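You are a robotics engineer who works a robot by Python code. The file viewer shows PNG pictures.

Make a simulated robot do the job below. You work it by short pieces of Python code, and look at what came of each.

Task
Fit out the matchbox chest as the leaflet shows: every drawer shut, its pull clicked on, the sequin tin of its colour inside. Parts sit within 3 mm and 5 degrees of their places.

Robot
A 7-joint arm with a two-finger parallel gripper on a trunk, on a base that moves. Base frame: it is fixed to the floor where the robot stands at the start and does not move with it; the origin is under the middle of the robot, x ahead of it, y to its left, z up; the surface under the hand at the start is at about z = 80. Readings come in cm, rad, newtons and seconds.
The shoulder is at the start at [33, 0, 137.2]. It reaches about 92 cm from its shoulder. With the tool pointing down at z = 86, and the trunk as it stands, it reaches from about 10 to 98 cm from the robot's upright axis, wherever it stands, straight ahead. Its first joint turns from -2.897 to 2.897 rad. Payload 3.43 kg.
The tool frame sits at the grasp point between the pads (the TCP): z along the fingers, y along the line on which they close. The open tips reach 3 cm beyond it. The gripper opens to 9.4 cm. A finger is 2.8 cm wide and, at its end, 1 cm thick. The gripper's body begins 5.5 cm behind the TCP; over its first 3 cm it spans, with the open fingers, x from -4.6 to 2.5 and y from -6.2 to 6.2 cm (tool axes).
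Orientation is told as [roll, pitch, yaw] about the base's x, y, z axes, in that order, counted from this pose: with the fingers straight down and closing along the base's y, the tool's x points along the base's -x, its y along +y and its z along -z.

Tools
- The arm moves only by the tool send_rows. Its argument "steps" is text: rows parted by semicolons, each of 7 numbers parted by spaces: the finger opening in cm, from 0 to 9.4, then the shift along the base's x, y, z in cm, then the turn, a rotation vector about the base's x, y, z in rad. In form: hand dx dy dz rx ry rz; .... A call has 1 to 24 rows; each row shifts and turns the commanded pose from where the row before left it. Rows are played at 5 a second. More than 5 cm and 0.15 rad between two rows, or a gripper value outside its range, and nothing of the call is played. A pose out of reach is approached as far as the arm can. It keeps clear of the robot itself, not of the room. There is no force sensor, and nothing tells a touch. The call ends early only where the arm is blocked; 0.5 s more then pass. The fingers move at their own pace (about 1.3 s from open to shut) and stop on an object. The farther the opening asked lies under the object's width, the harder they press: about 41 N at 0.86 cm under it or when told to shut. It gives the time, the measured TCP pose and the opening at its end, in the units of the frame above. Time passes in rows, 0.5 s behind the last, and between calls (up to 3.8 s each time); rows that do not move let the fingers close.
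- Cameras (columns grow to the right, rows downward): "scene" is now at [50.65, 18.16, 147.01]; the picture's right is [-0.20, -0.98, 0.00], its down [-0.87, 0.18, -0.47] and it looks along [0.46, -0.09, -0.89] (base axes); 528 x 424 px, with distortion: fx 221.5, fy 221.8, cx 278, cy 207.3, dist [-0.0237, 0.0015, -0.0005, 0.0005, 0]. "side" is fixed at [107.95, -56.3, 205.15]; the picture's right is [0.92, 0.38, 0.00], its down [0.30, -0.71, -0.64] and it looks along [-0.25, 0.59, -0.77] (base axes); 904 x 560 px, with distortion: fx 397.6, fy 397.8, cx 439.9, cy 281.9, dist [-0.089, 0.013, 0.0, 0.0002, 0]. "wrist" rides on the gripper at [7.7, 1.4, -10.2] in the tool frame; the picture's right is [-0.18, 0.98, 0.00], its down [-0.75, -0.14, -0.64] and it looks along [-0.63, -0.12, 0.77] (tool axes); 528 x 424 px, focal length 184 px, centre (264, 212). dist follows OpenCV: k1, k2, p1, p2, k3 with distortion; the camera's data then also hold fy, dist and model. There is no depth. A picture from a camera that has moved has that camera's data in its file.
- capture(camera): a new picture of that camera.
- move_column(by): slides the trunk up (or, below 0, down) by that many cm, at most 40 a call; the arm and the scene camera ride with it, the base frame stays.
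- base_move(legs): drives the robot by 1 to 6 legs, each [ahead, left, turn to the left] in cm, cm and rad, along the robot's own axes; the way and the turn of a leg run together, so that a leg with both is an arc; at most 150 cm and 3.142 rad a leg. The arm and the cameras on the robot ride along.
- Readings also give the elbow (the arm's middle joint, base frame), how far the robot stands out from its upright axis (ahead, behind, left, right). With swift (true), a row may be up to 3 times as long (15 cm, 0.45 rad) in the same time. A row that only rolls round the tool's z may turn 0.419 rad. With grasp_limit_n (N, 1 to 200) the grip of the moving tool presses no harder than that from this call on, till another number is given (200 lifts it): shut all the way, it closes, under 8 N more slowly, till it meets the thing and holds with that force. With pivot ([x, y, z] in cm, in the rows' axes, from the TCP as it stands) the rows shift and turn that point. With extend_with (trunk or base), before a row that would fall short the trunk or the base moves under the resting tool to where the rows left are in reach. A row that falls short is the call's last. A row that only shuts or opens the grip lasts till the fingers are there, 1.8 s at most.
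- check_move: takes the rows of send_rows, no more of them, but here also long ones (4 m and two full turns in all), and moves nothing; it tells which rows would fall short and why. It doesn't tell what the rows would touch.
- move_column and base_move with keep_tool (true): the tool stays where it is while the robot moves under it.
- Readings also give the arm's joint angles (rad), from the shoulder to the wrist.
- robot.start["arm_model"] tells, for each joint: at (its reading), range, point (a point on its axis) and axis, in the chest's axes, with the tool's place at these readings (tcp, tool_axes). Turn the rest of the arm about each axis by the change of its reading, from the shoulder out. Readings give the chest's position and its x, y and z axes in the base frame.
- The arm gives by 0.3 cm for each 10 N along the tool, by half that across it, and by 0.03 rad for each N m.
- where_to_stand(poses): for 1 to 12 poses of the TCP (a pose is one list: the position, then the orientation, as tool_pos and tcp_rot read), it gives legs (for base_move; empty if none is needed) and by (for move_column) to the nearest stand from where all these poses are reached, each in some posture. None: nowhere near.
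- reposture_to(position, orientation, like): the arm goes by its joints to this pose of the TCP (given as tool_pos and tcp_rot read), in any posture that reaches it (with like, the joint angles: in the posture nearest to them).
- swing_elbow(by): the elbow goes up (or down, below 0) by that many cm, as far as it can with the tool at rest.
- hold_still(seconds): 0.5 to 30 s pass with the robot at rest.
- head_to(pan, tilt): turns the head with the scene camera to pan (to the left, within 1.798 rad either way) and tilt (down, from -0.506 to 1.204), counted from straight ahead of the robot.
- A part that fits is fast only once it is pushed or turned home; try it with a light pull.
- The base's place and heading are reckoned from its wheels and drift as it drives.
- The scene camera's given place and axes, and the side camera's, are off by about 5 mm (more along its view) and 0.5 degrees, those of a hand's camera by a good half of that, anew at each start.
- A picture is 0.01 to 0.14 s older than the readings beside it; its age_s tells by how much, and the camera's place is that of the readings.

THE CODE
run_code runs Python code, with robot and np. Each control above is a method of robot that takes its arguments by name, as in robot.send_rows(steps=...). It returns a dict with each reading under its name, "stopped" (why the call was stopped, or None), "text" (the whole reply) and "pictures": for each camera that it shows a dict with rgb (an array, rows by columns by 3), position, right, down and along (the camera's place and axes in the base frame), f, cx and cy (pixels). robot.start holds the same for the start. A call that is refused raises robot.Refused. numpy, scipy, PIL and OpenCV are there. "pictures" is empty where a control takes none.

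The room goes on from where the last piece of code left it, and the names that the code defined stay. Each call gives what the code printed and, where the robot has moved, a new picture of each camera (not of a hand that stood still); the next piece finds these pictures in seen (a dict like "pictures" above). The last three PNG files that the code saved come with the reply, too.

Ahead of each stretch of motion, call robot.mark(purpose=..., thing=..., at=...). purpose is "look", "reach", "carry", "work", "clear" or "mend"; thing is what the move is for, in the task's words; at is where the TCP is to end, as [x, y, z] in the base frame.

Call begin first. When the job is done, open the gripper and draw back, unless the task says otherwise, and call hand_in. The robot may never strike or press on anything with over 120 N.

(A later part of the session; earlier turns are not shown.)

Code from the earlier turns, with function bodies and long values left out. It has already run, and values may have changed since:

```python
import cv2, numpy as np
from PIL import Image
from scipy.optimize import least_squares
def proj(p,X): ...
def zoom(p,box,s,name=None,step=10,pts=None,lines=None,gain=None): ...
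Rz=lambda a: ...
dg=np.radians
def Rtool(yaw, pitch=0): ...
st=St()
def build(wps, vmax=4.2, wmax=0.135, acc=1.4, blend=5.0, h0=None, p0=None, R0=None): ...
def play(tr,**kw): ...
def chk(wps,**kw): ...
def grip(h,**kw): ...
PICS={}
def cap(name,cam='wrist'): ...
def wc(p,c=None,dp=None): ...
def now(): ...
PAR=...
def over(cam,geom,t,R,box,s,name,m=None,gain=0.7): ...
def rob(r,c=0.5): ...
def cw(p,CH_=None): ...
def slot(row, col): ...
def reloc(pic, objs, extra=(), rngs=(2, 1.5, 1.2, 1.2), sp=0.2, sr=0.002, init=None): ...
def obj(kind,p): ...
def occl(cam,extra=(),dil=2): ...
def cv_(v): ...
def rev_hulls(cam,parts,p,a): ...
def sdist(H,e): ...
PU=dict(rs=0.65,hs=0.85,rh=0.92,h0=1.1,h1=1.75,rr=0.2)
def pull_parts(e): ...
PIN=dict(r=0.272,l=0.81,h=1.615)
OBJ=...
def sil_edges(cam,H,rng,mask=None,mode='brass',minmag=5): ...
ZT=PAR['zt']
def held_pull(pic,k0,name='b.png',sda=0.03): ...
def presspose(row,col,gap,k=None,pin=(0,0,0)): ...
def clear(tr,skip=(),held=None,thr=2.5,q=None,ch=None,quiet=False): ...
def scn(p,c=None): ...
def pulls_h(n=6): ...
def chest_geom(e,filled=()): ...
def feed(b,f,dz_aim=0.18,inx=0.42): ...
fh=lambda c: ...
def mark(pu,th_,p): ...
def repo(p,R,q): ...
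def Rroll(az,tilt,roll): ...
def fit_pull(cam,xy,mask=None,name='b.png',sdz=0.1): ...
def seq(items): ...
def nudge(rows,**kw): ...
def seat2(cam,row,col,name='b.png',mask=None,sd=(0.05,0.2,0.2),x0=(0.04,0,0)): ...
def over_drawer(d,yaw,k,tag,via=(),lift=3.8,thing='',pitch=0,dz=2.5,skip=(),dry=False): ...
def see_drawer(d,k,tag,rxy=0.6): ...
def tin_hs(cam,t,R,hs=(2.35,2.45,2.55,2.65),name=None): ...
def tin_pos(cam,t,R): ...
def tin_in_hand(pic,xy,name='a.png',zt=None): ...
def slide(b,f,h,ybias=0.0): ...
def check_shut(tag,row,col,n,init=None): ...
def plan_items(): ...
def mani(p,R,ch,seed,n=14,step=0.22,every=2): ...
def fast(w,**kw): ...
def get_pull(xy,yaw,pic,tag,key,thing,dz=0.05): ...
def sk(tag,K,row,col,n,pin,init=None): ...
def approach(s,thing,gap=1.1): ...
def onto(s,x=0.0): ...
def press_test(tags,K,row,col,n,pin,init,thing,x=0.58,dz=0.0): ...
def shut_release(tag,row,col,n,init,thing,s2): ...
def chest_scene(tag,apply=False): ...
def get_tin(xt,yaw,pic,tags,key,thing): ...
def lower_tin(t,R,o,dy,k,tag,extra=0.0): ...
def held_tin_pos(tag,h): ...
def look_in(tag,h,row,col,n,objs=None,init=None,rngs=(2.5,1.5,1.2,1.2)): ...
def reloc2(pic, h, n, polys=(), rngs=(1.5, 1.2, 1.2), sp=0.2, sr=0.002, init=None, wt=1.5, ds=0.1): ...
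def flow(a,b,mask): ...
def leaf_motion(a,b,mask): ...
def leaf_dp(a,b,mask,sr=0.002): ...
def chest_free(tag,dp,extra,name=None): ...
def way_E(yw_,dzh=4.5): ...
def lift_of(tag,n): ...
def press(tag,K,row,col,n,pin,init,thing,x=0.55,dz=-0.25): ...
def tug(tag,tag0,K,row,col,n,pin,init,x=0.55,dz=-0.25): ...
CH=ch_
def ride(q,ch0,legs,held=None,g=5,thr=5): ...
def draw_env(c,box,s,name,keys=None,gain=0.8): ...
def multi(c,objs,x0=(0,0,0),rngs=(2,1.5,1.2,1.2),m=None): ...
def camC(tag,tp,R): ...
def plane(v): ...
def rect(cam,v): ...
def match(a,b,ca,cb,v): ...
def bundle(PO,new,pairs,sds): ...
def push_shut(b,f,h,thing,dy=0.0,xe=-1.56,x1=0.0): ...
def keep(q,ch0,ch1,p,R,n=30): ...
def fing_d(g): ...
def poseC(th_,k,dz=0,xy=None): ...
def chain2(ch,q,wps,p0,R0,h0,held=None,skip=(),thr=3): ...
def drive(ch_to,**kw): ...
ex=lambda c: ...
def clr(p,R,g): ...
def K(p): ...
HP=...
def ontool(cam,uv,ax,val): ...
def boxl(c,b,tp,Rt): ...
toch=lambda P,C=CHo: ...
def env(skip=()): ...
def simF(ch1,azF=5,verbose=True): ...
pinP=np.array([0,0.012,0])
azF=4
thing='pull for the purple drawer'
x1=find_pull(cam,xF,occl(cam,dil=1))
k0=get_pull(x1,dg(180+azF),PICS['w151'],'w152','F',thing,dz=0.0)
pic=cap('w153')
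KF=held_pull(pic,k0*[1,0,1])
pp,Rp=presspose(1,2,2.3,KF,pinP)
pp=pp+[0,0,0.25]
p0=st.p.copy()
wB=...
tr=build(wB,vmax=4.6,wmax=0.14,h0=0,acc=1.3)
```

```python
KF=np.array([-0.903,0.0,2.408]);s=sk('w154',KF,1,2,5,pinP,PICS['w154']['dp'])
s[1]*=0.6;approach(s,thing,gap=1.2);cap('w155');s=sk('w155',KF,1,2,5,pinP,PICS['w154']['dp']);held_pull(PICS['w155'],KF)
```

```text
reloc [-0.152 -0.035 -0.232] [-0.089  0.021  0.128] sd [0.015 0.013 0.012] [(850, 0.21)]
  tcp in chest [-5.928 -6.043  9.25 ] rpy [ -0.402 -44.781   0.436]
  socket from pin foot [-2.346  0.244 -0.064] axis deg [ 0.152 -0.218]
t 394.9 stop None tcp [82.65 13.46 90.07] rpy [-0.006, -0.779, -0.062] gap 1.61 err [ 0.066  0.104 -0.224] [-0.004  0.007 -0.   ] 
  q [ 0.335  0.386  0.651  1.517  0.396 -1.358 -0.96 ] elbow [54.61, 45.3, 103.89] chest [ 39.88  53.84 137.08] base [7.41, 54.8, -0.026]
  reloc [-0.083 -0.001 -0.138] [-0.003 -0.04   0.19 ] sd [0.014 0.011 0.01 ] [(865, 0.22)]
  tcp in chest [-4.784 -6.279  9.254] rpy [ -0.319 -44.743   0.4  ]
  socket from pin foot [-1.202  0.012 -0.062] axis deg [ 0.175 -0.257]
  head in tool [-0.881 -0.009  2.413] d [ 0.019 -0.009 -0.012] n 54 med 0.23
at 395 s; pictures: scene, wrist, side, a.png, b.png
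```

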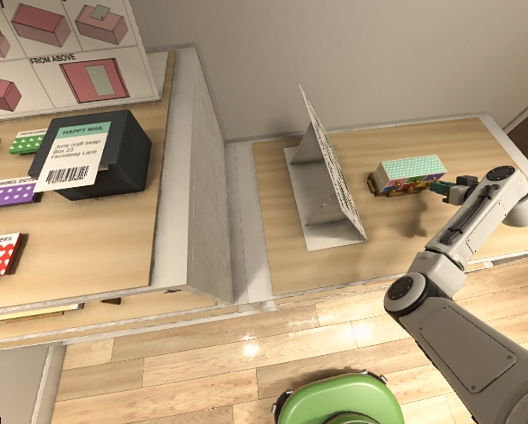

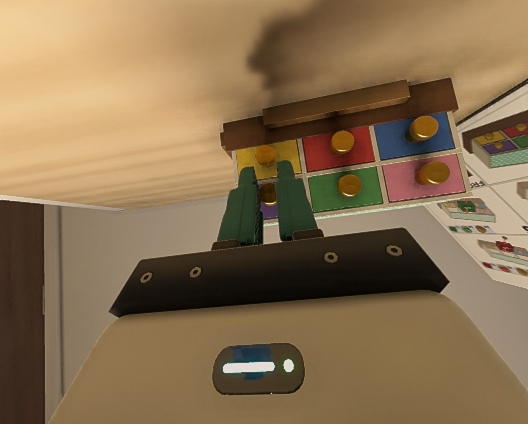

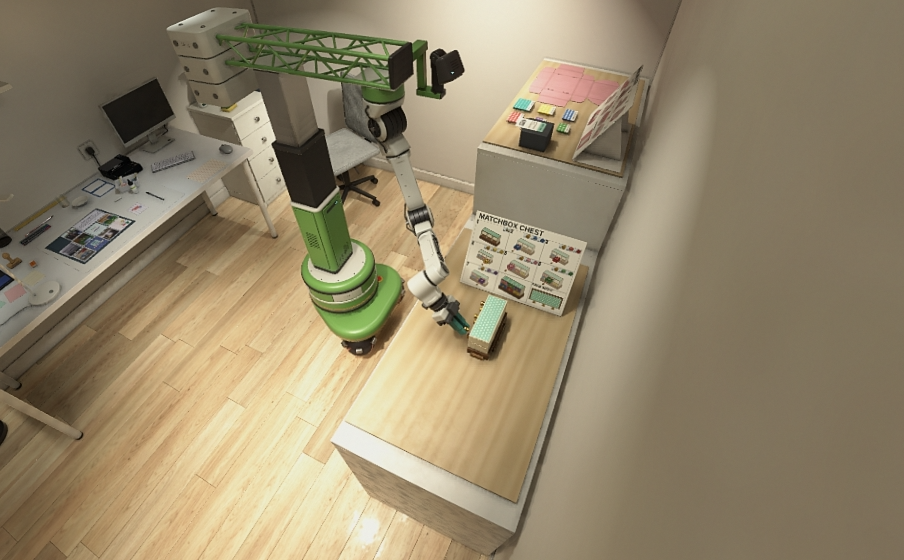

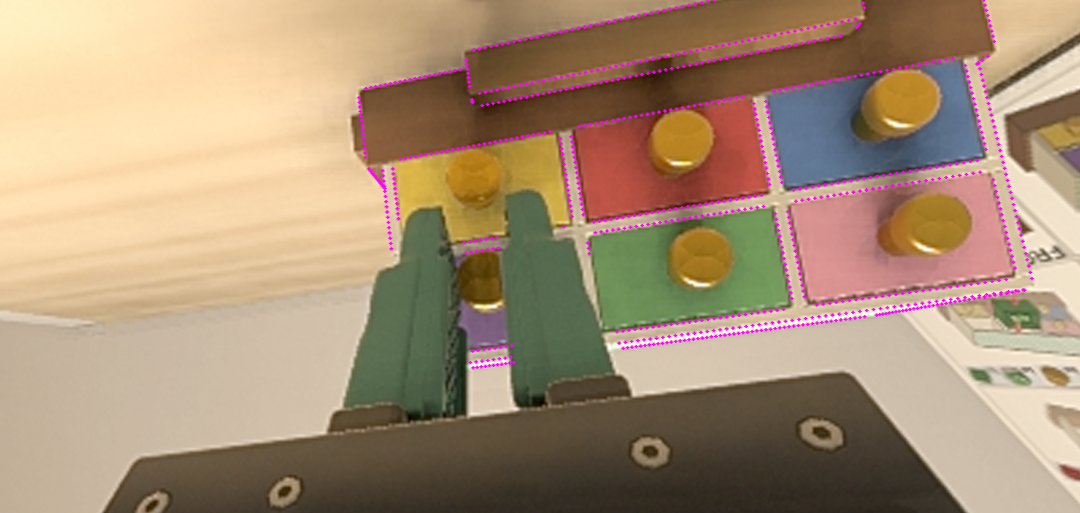

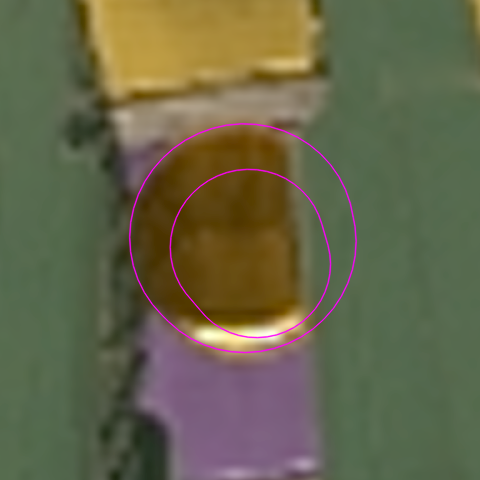

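```python
KF=np.array([-0.89,-0.005,2.41]);s[2]*=0.85;onto(s,x=-0.03);cap('w156');s=sk('w156',KF,1,2,5,pinP,PICS['w155']['dp']);held_pull(PICS['w156'],KF);lift_of('w156',5)
```

```text
t 396.2 stop None tcp [83.62 13.33 90.11] rpy [-0.008, -0.779, -0.062] gap 1.61 err [-0.133  0.063 -0.237] [-0.005  0.007 -0.001] 
  q [ 0.339  0.41   0.641  1.482  0.384 -1.342 -0.96 ] elbow [55.58, 45.2, 104.24] chest [ 39.88  53.85 137.09] base [7.41, 54.8, -0.026]
  reloc [-0.056  0.05  -0.157] [ 0.081 -0.019  0.146] sd [0.013 0.009 0.009] [(880, 0.23)]
  tcp in chest [-3.724 -6.383  9.305] rpy [ -0.319 -44.76    0.458]
  socket from pin foot [-0.15  -0.094 -0.02 ] axis deg [ 0.233 -0.24 ]
  head in tool [-0.857 -0.025  2.417] d [ 0.028 -0.02  -0.018] n 56 med 0.28
  cleat rel chest [ 0.002 -0.043  0.016] chest turn [-0.048  0.034  0.021]
at 396 s; pictures: scene, wrist, side, a.png, b.png
```

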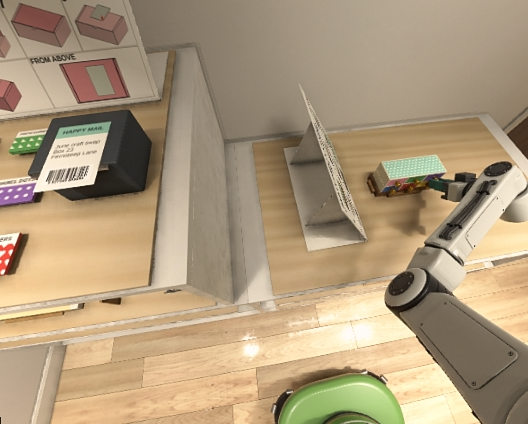

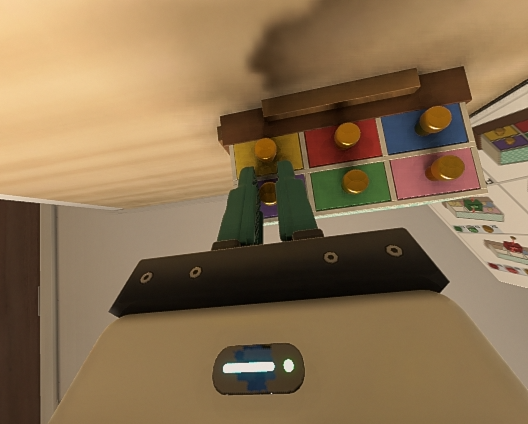

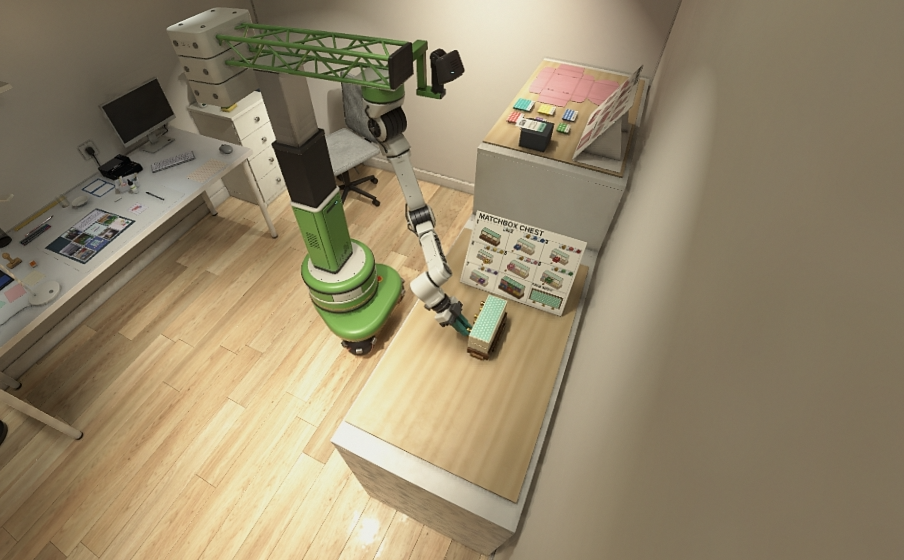

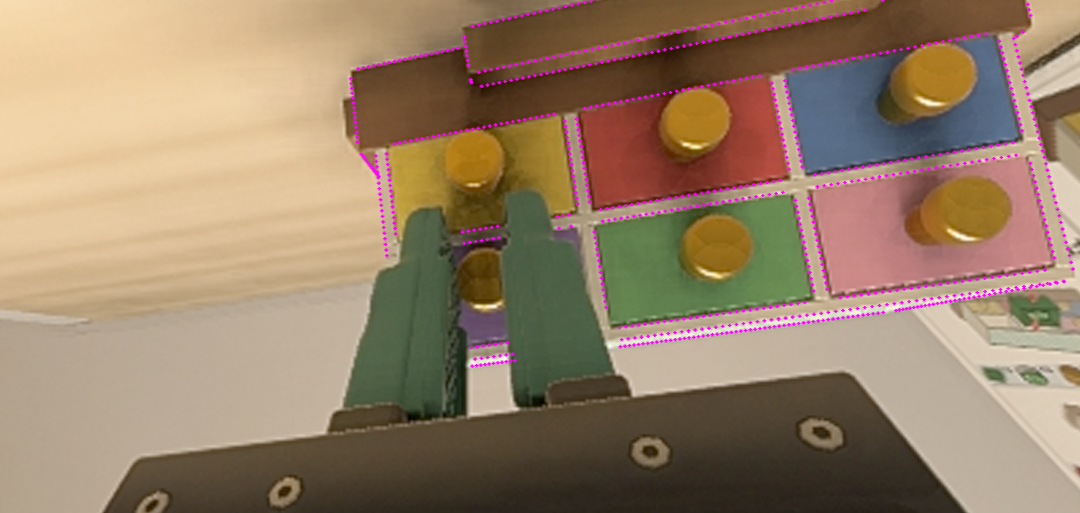

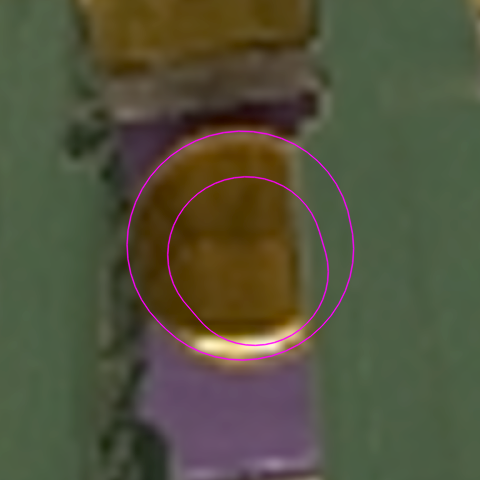

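```python
x_,dz_=0.58,-0.25
mark('work',thing,st.p+cv_([x_,0.06,dz_]))
nudge([(0,x_*f_,0.06,dz_*f_) for f_ in(0.35,0.72,1,1)])
cap('w157');s1=sk('w157',KF,1,2,5,pinP,PICS['w156']['dp']);lift_of('w157',5);held_pull(PICS['w157'],KF)
```

```text
t 397.1 stop None tcp [84.03 13.38 90.23] rpy [-0.007, -0.783, -0.064] gap 1.61 err [-0.305  0.092  0.133] [-0.005  0.003 -0.003] 
  q [ 0.337  0.412  0.639  1.475  0.382 -1.333 -0.956] elbow [55.75, 45.65, 104.12] chest [ 39.83  53.86 137.11] base [7.4, 54.8, -0.026]
  reloc [-0.108  0.043 -0.229] [ 0.011 -0.065  0.222] sd [0.013 0.008 0.009] [(884, 0.24)]
  tcp in chest [-3.438 -6.317  9.296] rpy [ -0.429 -44.917   0.385]
  socket from pin foot [ 0.139 -0.039 -0.02 ] axis deg [ 0.082 -0.082]
  cleat rel chest [ 0.001 -0.05   0.014] chest turn [-0.043  0.036  0.002]
  head in tool [-0.853 -0.026  2.419] d [ 0.032 -0.021 -0.02 ] n 56 med 0.31
at 397 s; pictures: scene, wrist, side, a.png, b.png
```

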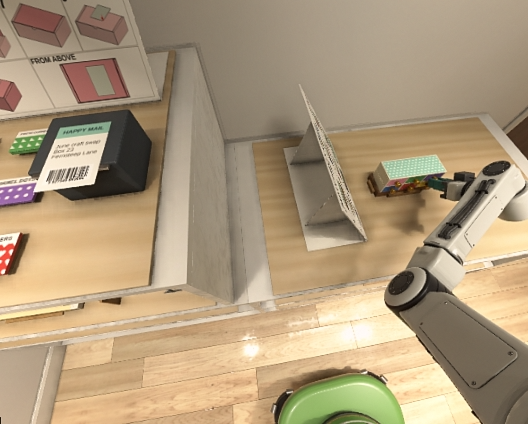

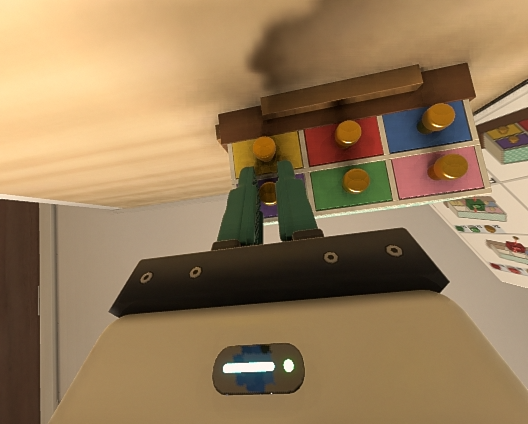

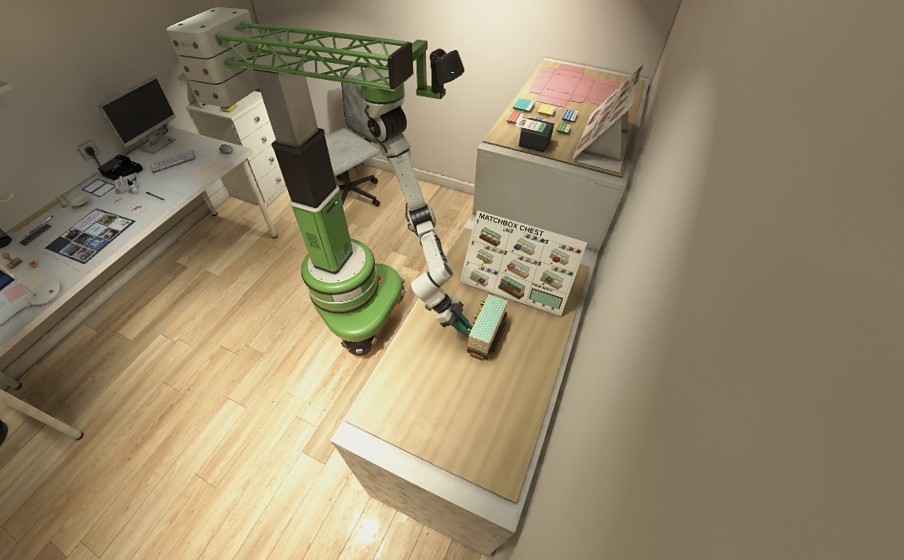

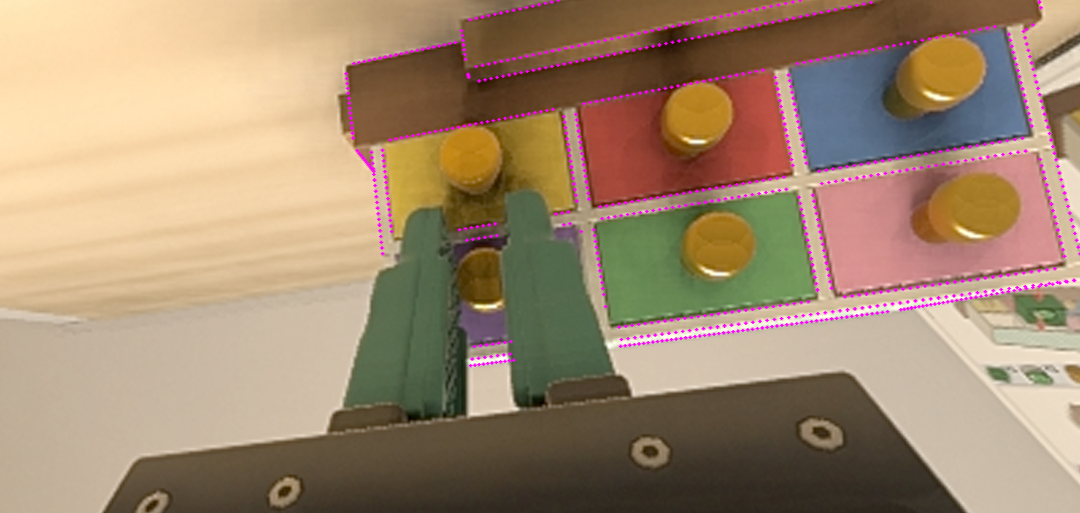

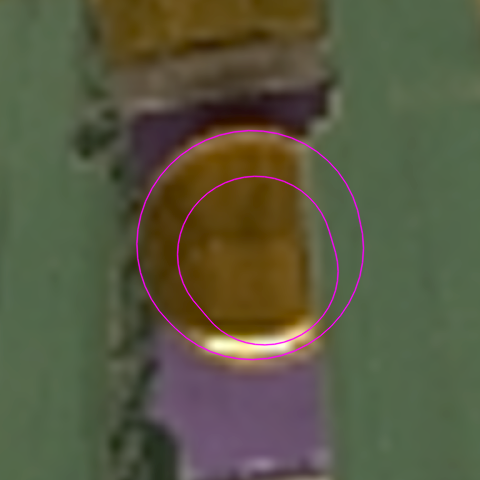

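```python
s2=tug('w158','w157',KF,1,2,5,pinP,PICS['w156']['dp'],x=0.52)
ims=[zoom(PICS[n_],(225,160,320,200),12,gain=0.6) for n_ in('w157','w158')]
Image.fromarray(np.vstack(ims)).save('c.png')
y,z=slot(1,2)
for n_,xo in(('w157',0.0),('w158',0.0),('w158',s2[0]-0.1)):
    cam=wc(PICS[n_]);print(n_,xo,np.round(proj(cam,[cw([xo,y+PAR['W']/2,z+0.05]),cw([xo,y-PAR['W']/2,z+0.05])]),1).tolist())
```

```text
t 398.3 stop None tcp [83.18 13.39 90.22] rpy [-0.006, -0.782, -0.061] gap 1.61 err [ 0.062  0.021 -0.127] [-0.004  0.004  0.001] 
  q [ 0.339  0.394  0.644  1.504  0.394 -1.351 -0.958] elbow [55.07, 45.46, 103.85] chest [ 39.88  53.85 137.09] base [7.42, 54.8, -0.026]
  reloc [-0.093  0.093 -0.211] [-0.06  -0.097  0.233] sd [0.014 0.01  0.01 ] [(862, 0.22)]
  tcp in chest [-4.282 -6.28   9.31 ] rpy [ -0.377 -44.839   0.455]
  socket from pin foot [-0.707  0.005 -0.011] axis deg [ 0.188 -0.161]
w157 0.0 [[303.4, 172.5], [236.3, 183.2]]
w158 0.0 [[302.1, 175.4], [238.3, 185.4]]
w158 -0.806597699100044 [[302.8, 172.6], [235.9, 183.3]]
at 398 s; pictures: scene, wrist, side, a.png, b.png, c.png
```

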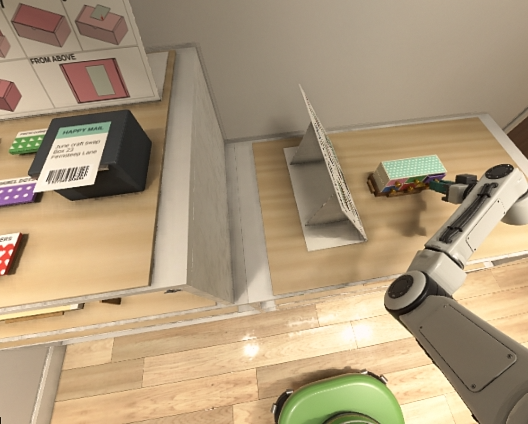

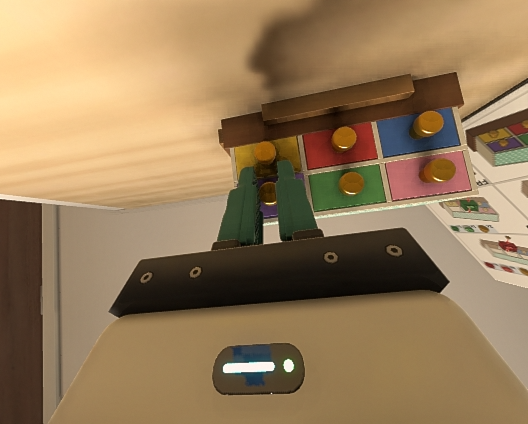

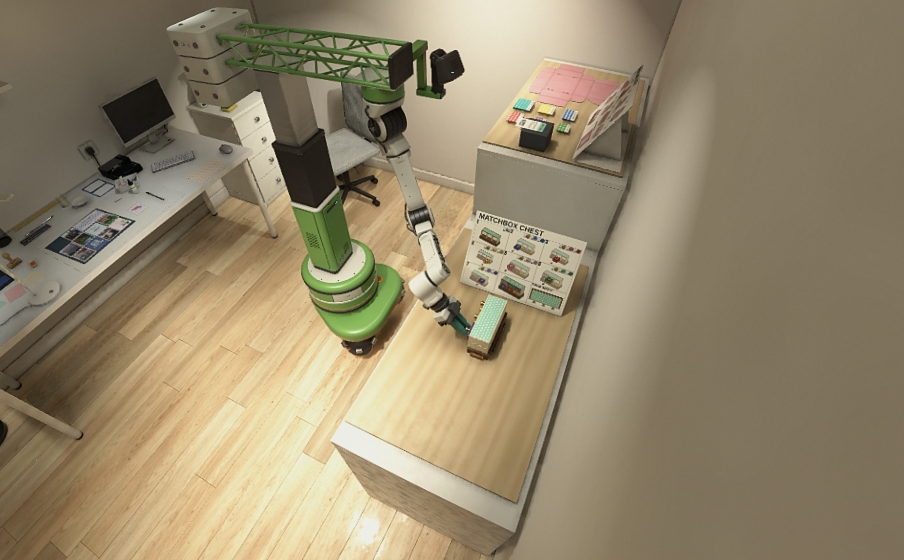

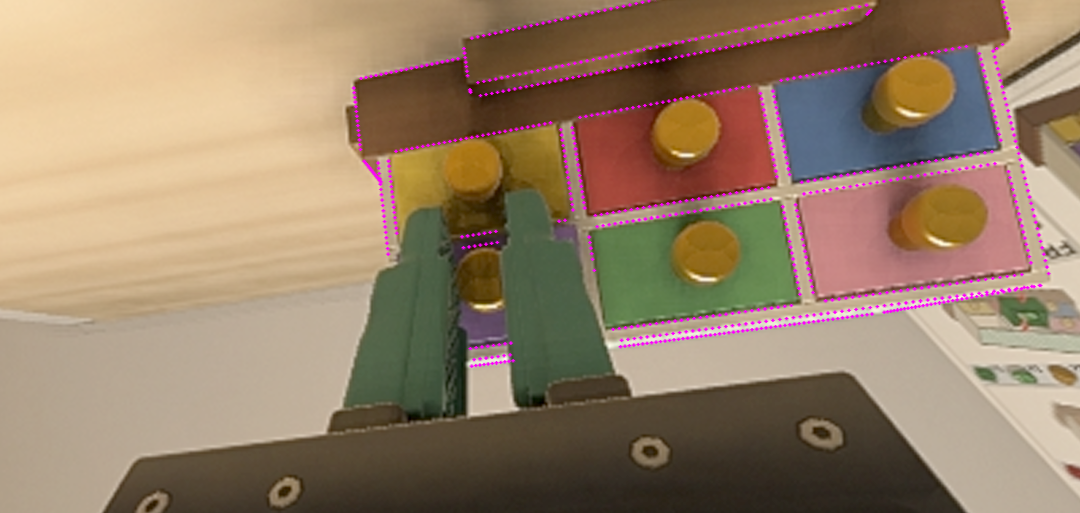

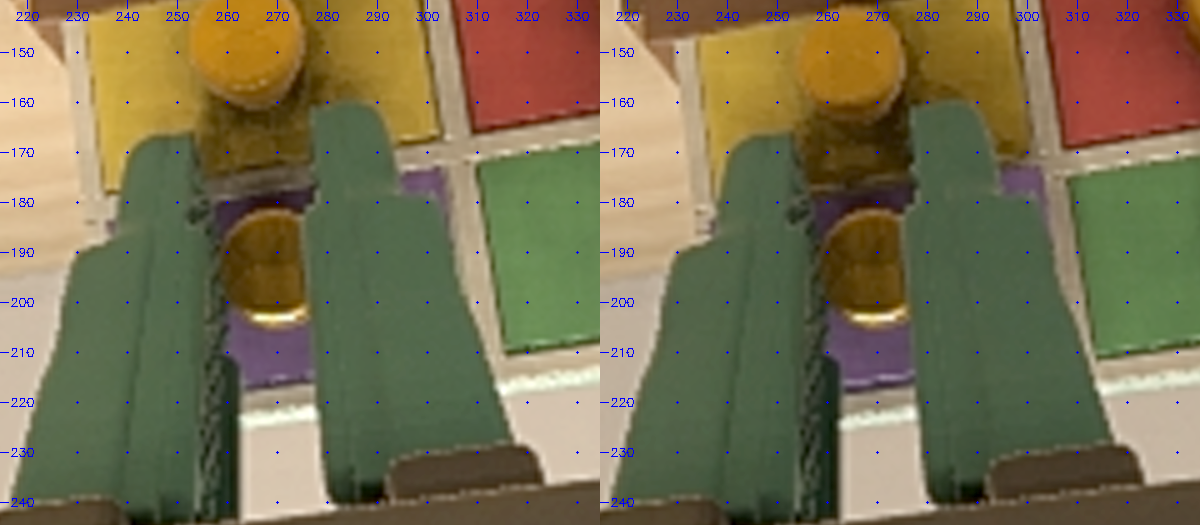

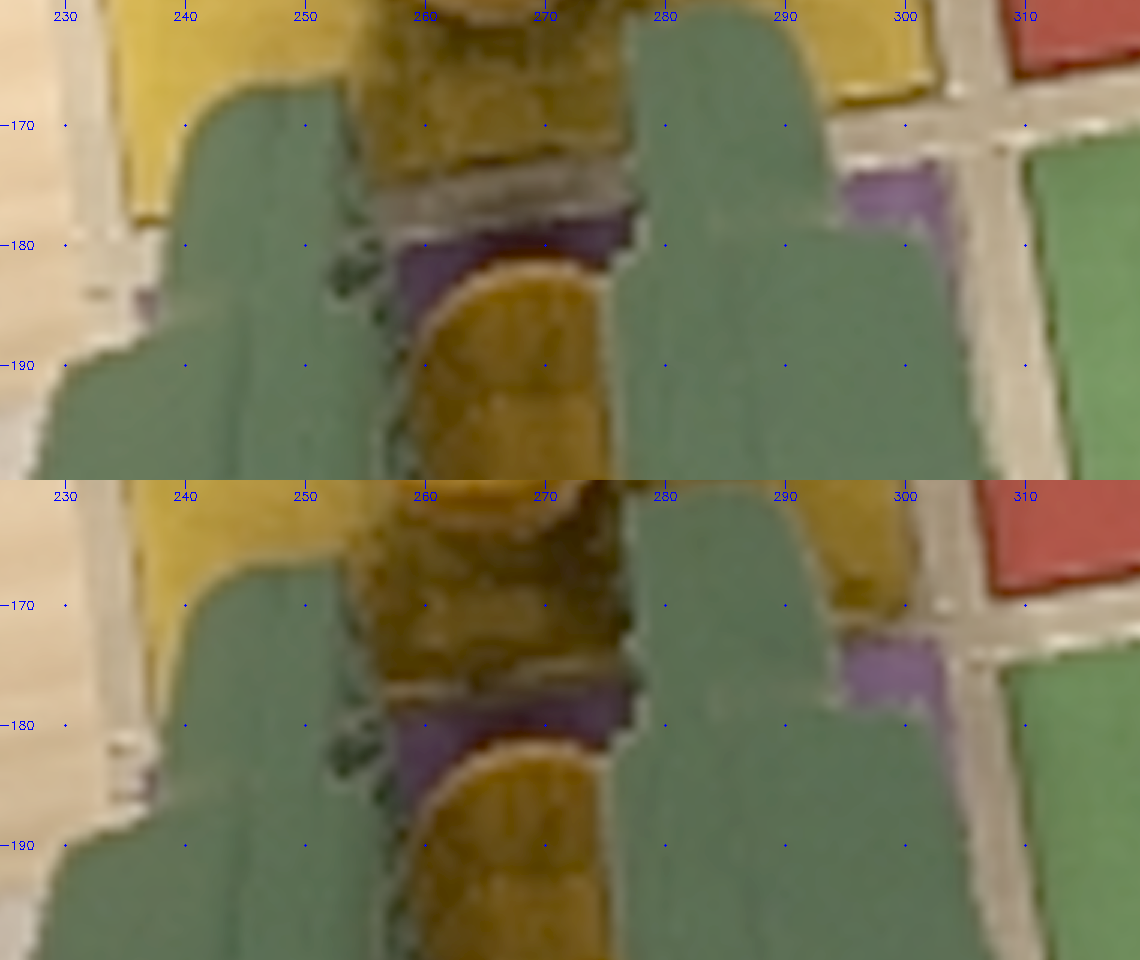

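```python
s3=s2.copy();s3[0]-=0.07
shut_release('w159',1,2,5,PICS['w156']['dp'],thing,s3);NP=6
cam=wc(PICS['w159']);over(cam,chest_geom(PAR),np.r_[CH[:2],ZT],Rz(CH[2]),(200,50,510,240),3.7,'a.png',occl(cam))
```

```text
t 400.2 stop None tcp [83.9  13.58 90.21] rpy [-0.006, -0.787, -0.06] gap 3.22 err [-0.043  0.266 -0.137] [-0.004 -0.001  0.002] 
  q [ 0.337  0.408  0.637  1.482  0.389 -1.335 -0.956] elbow [55.56, 45.1, 104.37] chest [ 39.89  53.84 137.09] base [7.42, 54.8, -0.026]
  reloc [-0.046 -0.063 -0.182] [ 0.007 -0.082  0.214] sd [0.013 0.009 0.008] [(876, 0.23)]
  tcp in chest [-3.395 -6.249  9.39 ] rpy [ -0.393 -45.137   0.485]
  pull seat (1, 0) [ 0.125  0.136 -0.009] n 129
  pull seat (1, 1) [ 0.049  0.049 -0.019] n 94
  pull seat (1, 2) [ 0.017  0.02  -0.004] n 91
at 400 s; pictures: scene, wrist, side, b.png, a.png
```

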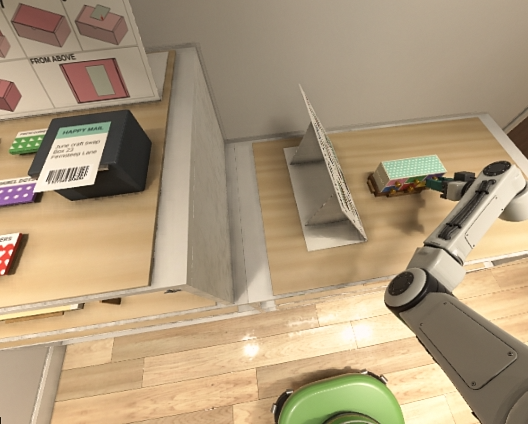

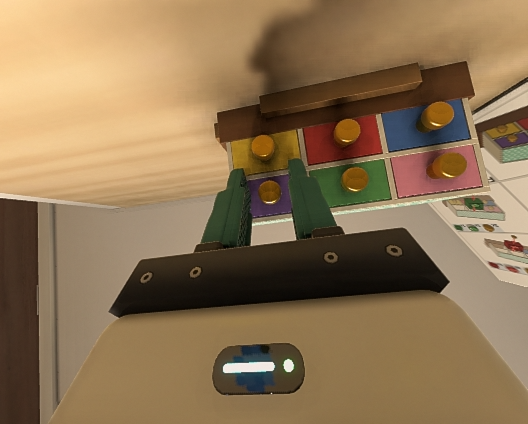

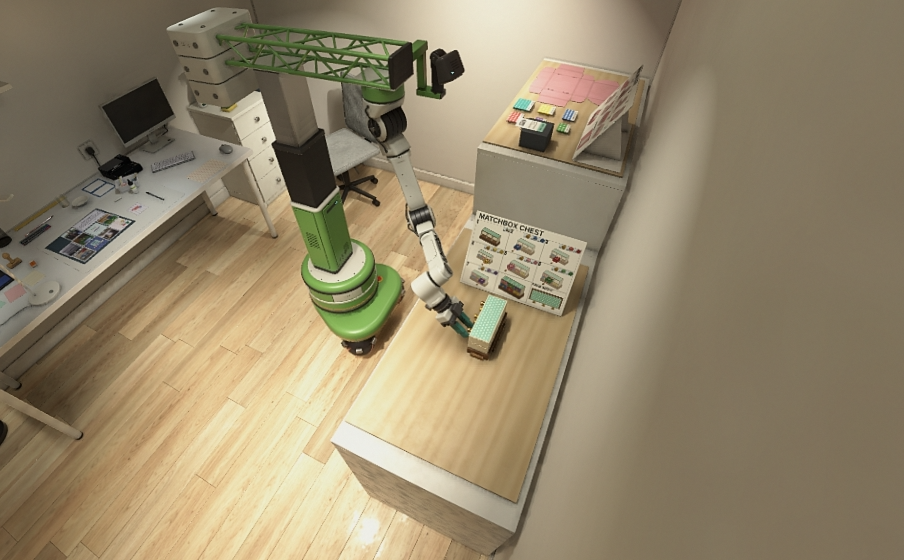

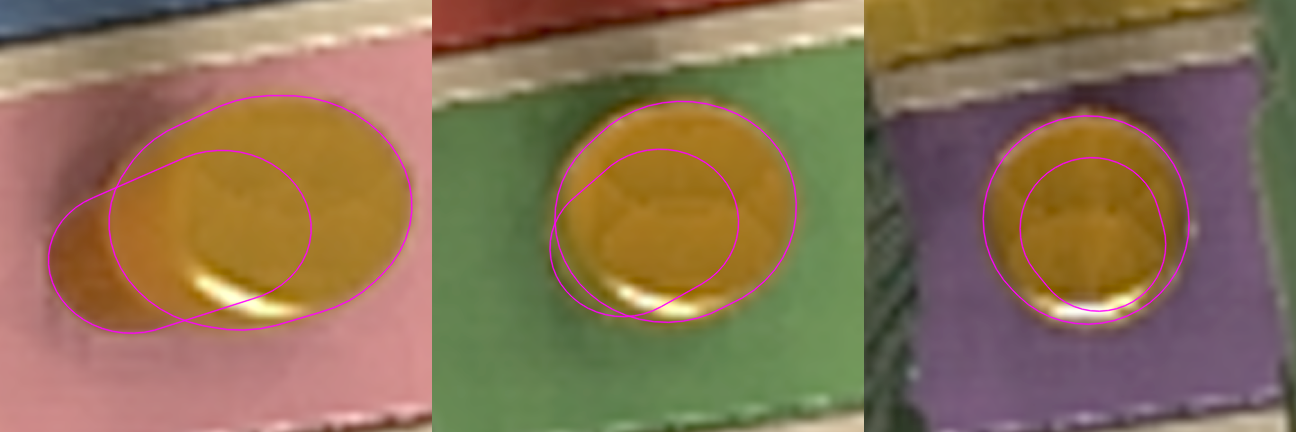

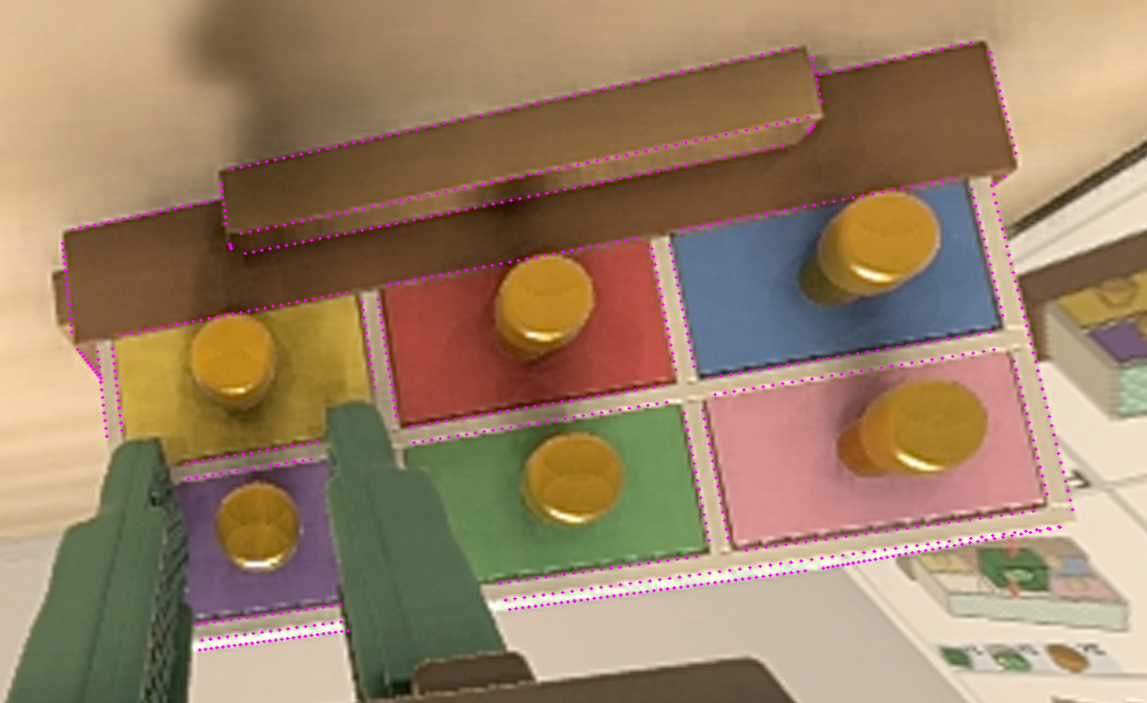

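```python
pe=st.p+cv_([-13,4,5]);w=[(st.p+cv_([-3.2,0,0.4]),st.R,3.2,2),(pe,Rtool(CH[2],dg(36)),9.0)]
tr=build(w,acc=1.2);clear(tr,thr=2.5)
mark('clear','matchbox chest',pe);play(tr)
pic=cap('w160');tp,Rr=reloc(pic,[obj('c',CH)],lambda c:pulls_h(6),init=PICS['w159']['dp'],sp=0.3,rngs=(2,1.5,1.2,1.2))
cam=wc(pic);u=proj(cam,cw([0,0,5]))[0];zoom(cam,(u[0]-85,u[1]-60,u[0]+85,u[1]+55),7,'a.png',step=0,gain=0.8)
pd_=cap('d160','side');Image.fromarray(pd_['rgb']).crop((400,60,680,440)).resize((840,1140),Image.LANCZOS).save('b.png')
c=scn(cap('s160','scene'));u=proj(c,cw([3,0,5]))[0];zoom(c,(u[0]-55,u[1]-35,u[0]+55,u[1]+35),10,'c.png',step=0,gain=0.8)
```

```text
rows 8 ik err 0.0 margin 0.31 q [ 0.32  0.16  0.66  1.99  0.4  -1.7  -0.79] elbow [ 47.  49. 101.] | near: fing-pull5 0.6@0, fing-chest 0.9@0, fing-pull2 2.0@0
t 402.3 stop None tcp [71.14 18.24 95.21] rpy [0.005, -0.631, -0.074] gap 9.02 err [-0.096  0.074 -0.137] [ 0.004 -0.003 -0.005] 
  q [ 0.29   0.147  0.661  1.997  0.405 -1.695 -0.782] elbow [47.21, 48.99, 100.87] chest [ 39.89  53.84 137.08] base [7.41, 54.8, -0.026]
  reloc [-0.001  0.043 -0.107] [ 0.023 -0.05   0.018] sd [0.029 0.036 0.03 ] [(840, 0.19)]
  tcp in chest [-16.471  -2.294  14.413] rpy [  0.223 -36.185  -0.33 ]
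at 402 s; pictures: scene, wrist, side, a.png, b.png, c.png
```

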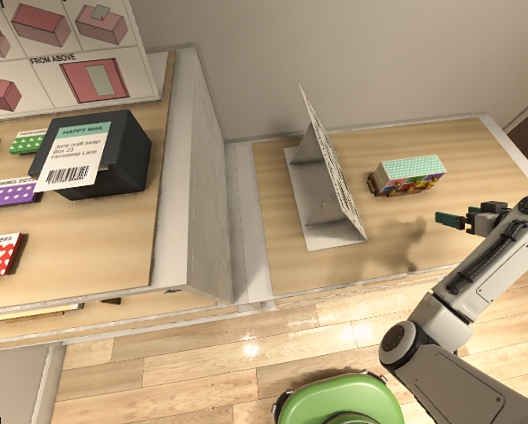

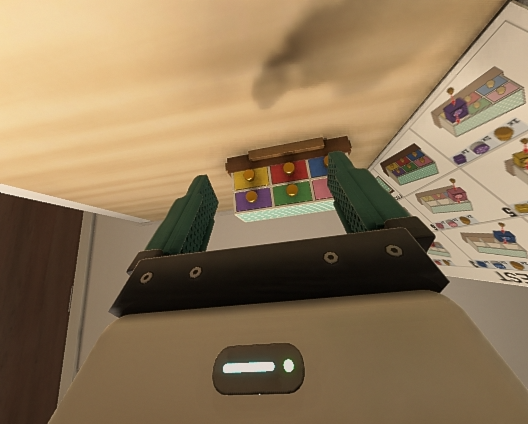

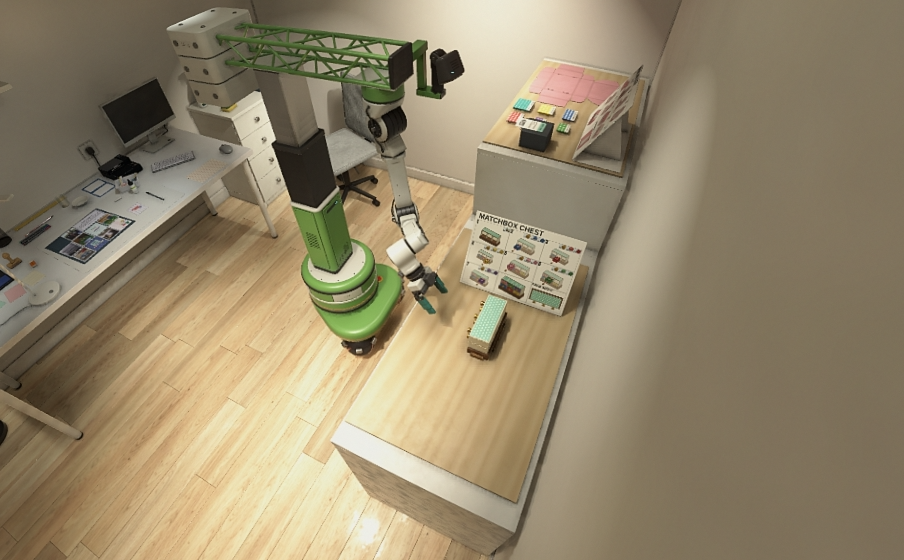

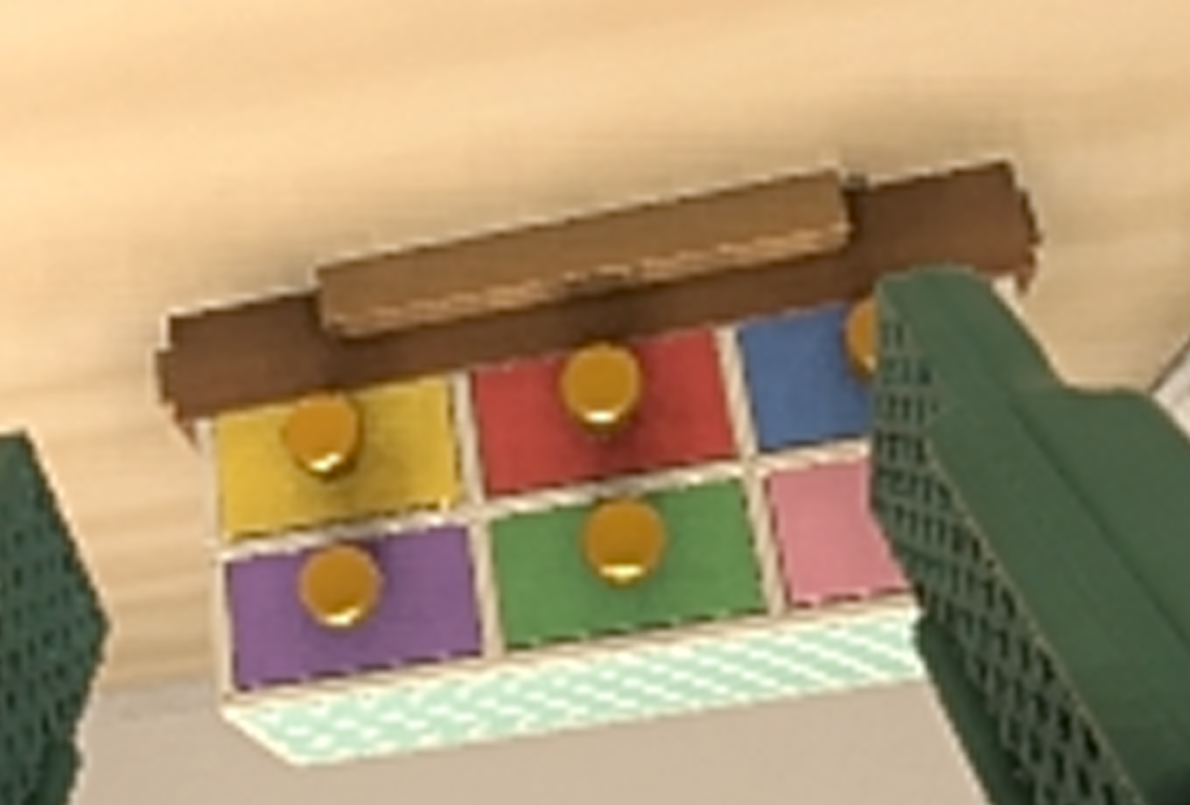

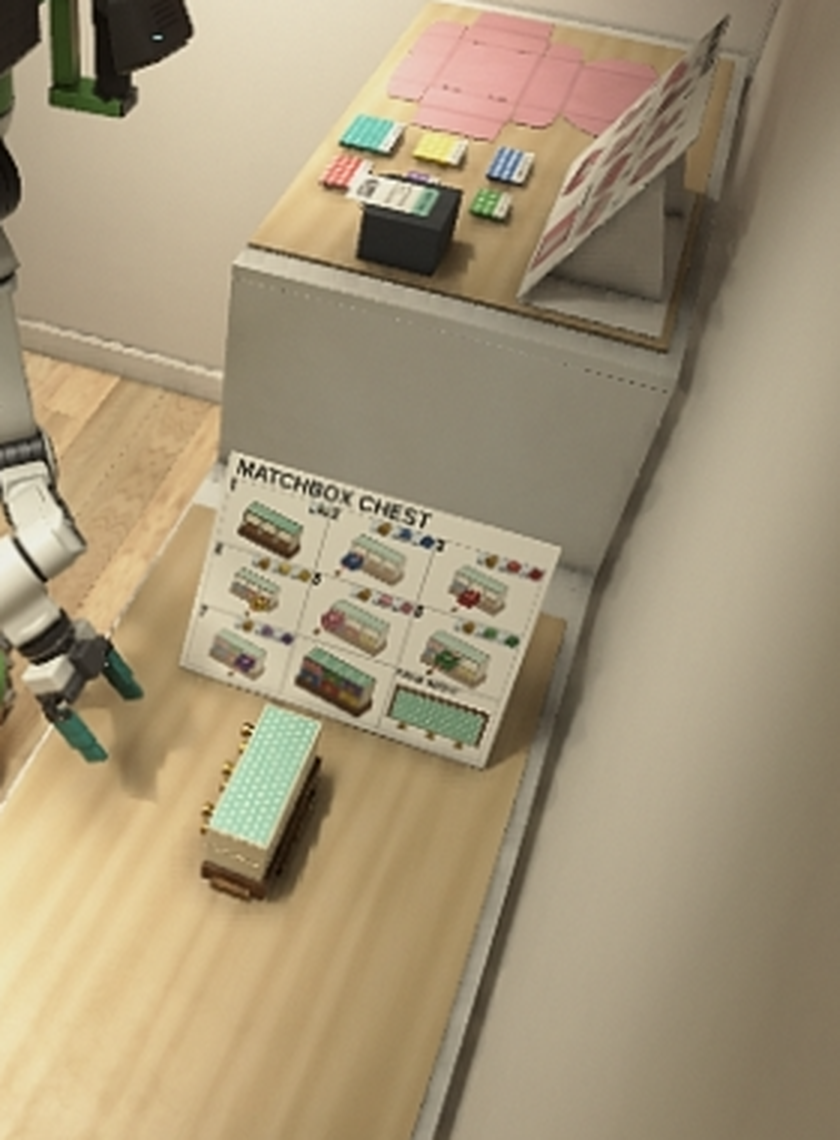

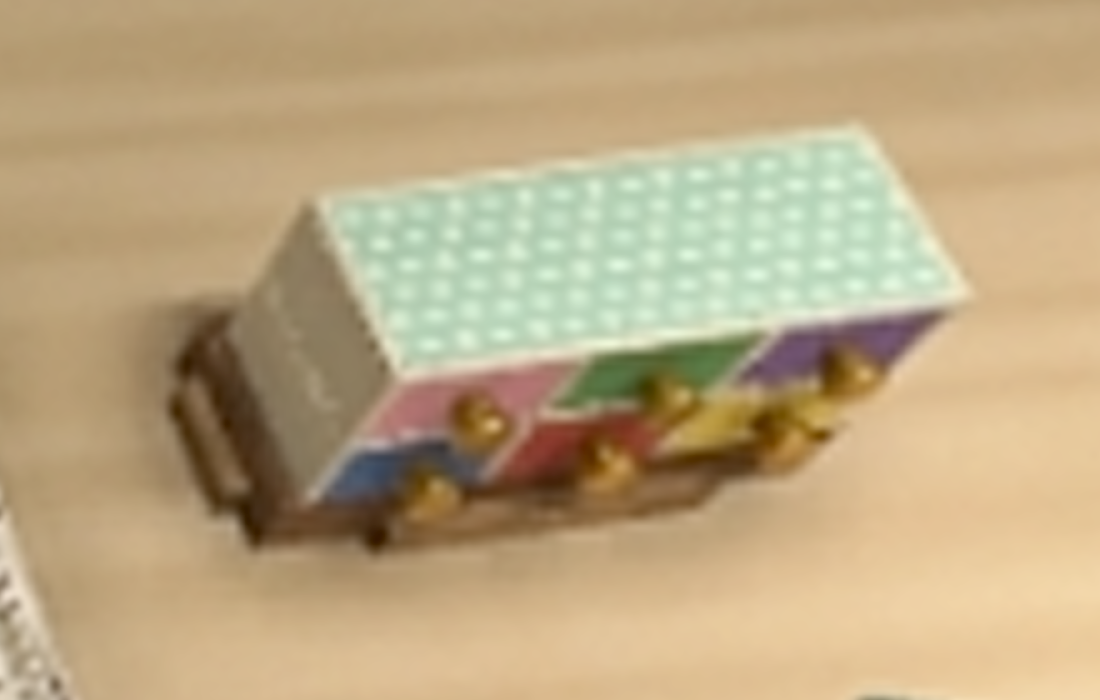

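```python
cams=[wc(PICS[n]) for n in('w159','w160','w150')]
for r_,c_ in[(0,0),(0,1),(0,2),(1,0),(1,1),(1,2)]:
    y,z=slot(r_,c_);cs_=cams[:2] if (r_,c_)==(1,2) else cams
    hl=lambda cam,v:rev_hulls(cam,pull_parts(PU),cw([v[0],y+v[1],z+PIN['h']+v[2]]),-cv_([1,0,0]));x=np.zeros(3)
    for rng in(2.5,1.5,1.2):
        Es=[sil_edges(cam,hl(cam,x),rng,occl(cam,dil=1),'brass',4) for cam in cs_]
        s=least_squares(lambda v:np.r_[np.concatenate([rob(sdist(hl(cam,v),E),0.5)/0.5 for cam,E in zip(cs_,Es) if len(E)>10]),v/0.5],x);x=s.x
    print((r_,c_),np.round(x,2),'sd',np.round(np.sqrt(np.diag(np.linalg.inv(s.jac.T@s.jac))),2),[len(E) for E in Es])
```

```text
(0, 0) [-0.01 -0.    0.05] sd [0.01 0.01 0.01] [129, 17, 107]
(0, 1) [ 0.01  0.08 -0.  ] sd [0.01 0.01 0.01] [96, 40, 69]
(0, 2) [ 0.02 -0.03 -0.  ] sd [0.02 0.01 0.01] [72, 21, 44]
(1, 0) [0.01 0.04 0.01] sd [0.01 0.01 0.01] [130, 0, 137]
(1, 1) [ 0.01  0.02 -0.01] sd [0.01 0.01 0.01] [94, 34, 112]
(1, 2) [ 0.    0.02 -0.  ] sd [0.06 0.01 0.02] [91, 38]
at 402 s; pictures: none, as the robot has not moved
```

Request:
hand_in()

```text
Handed in.
```

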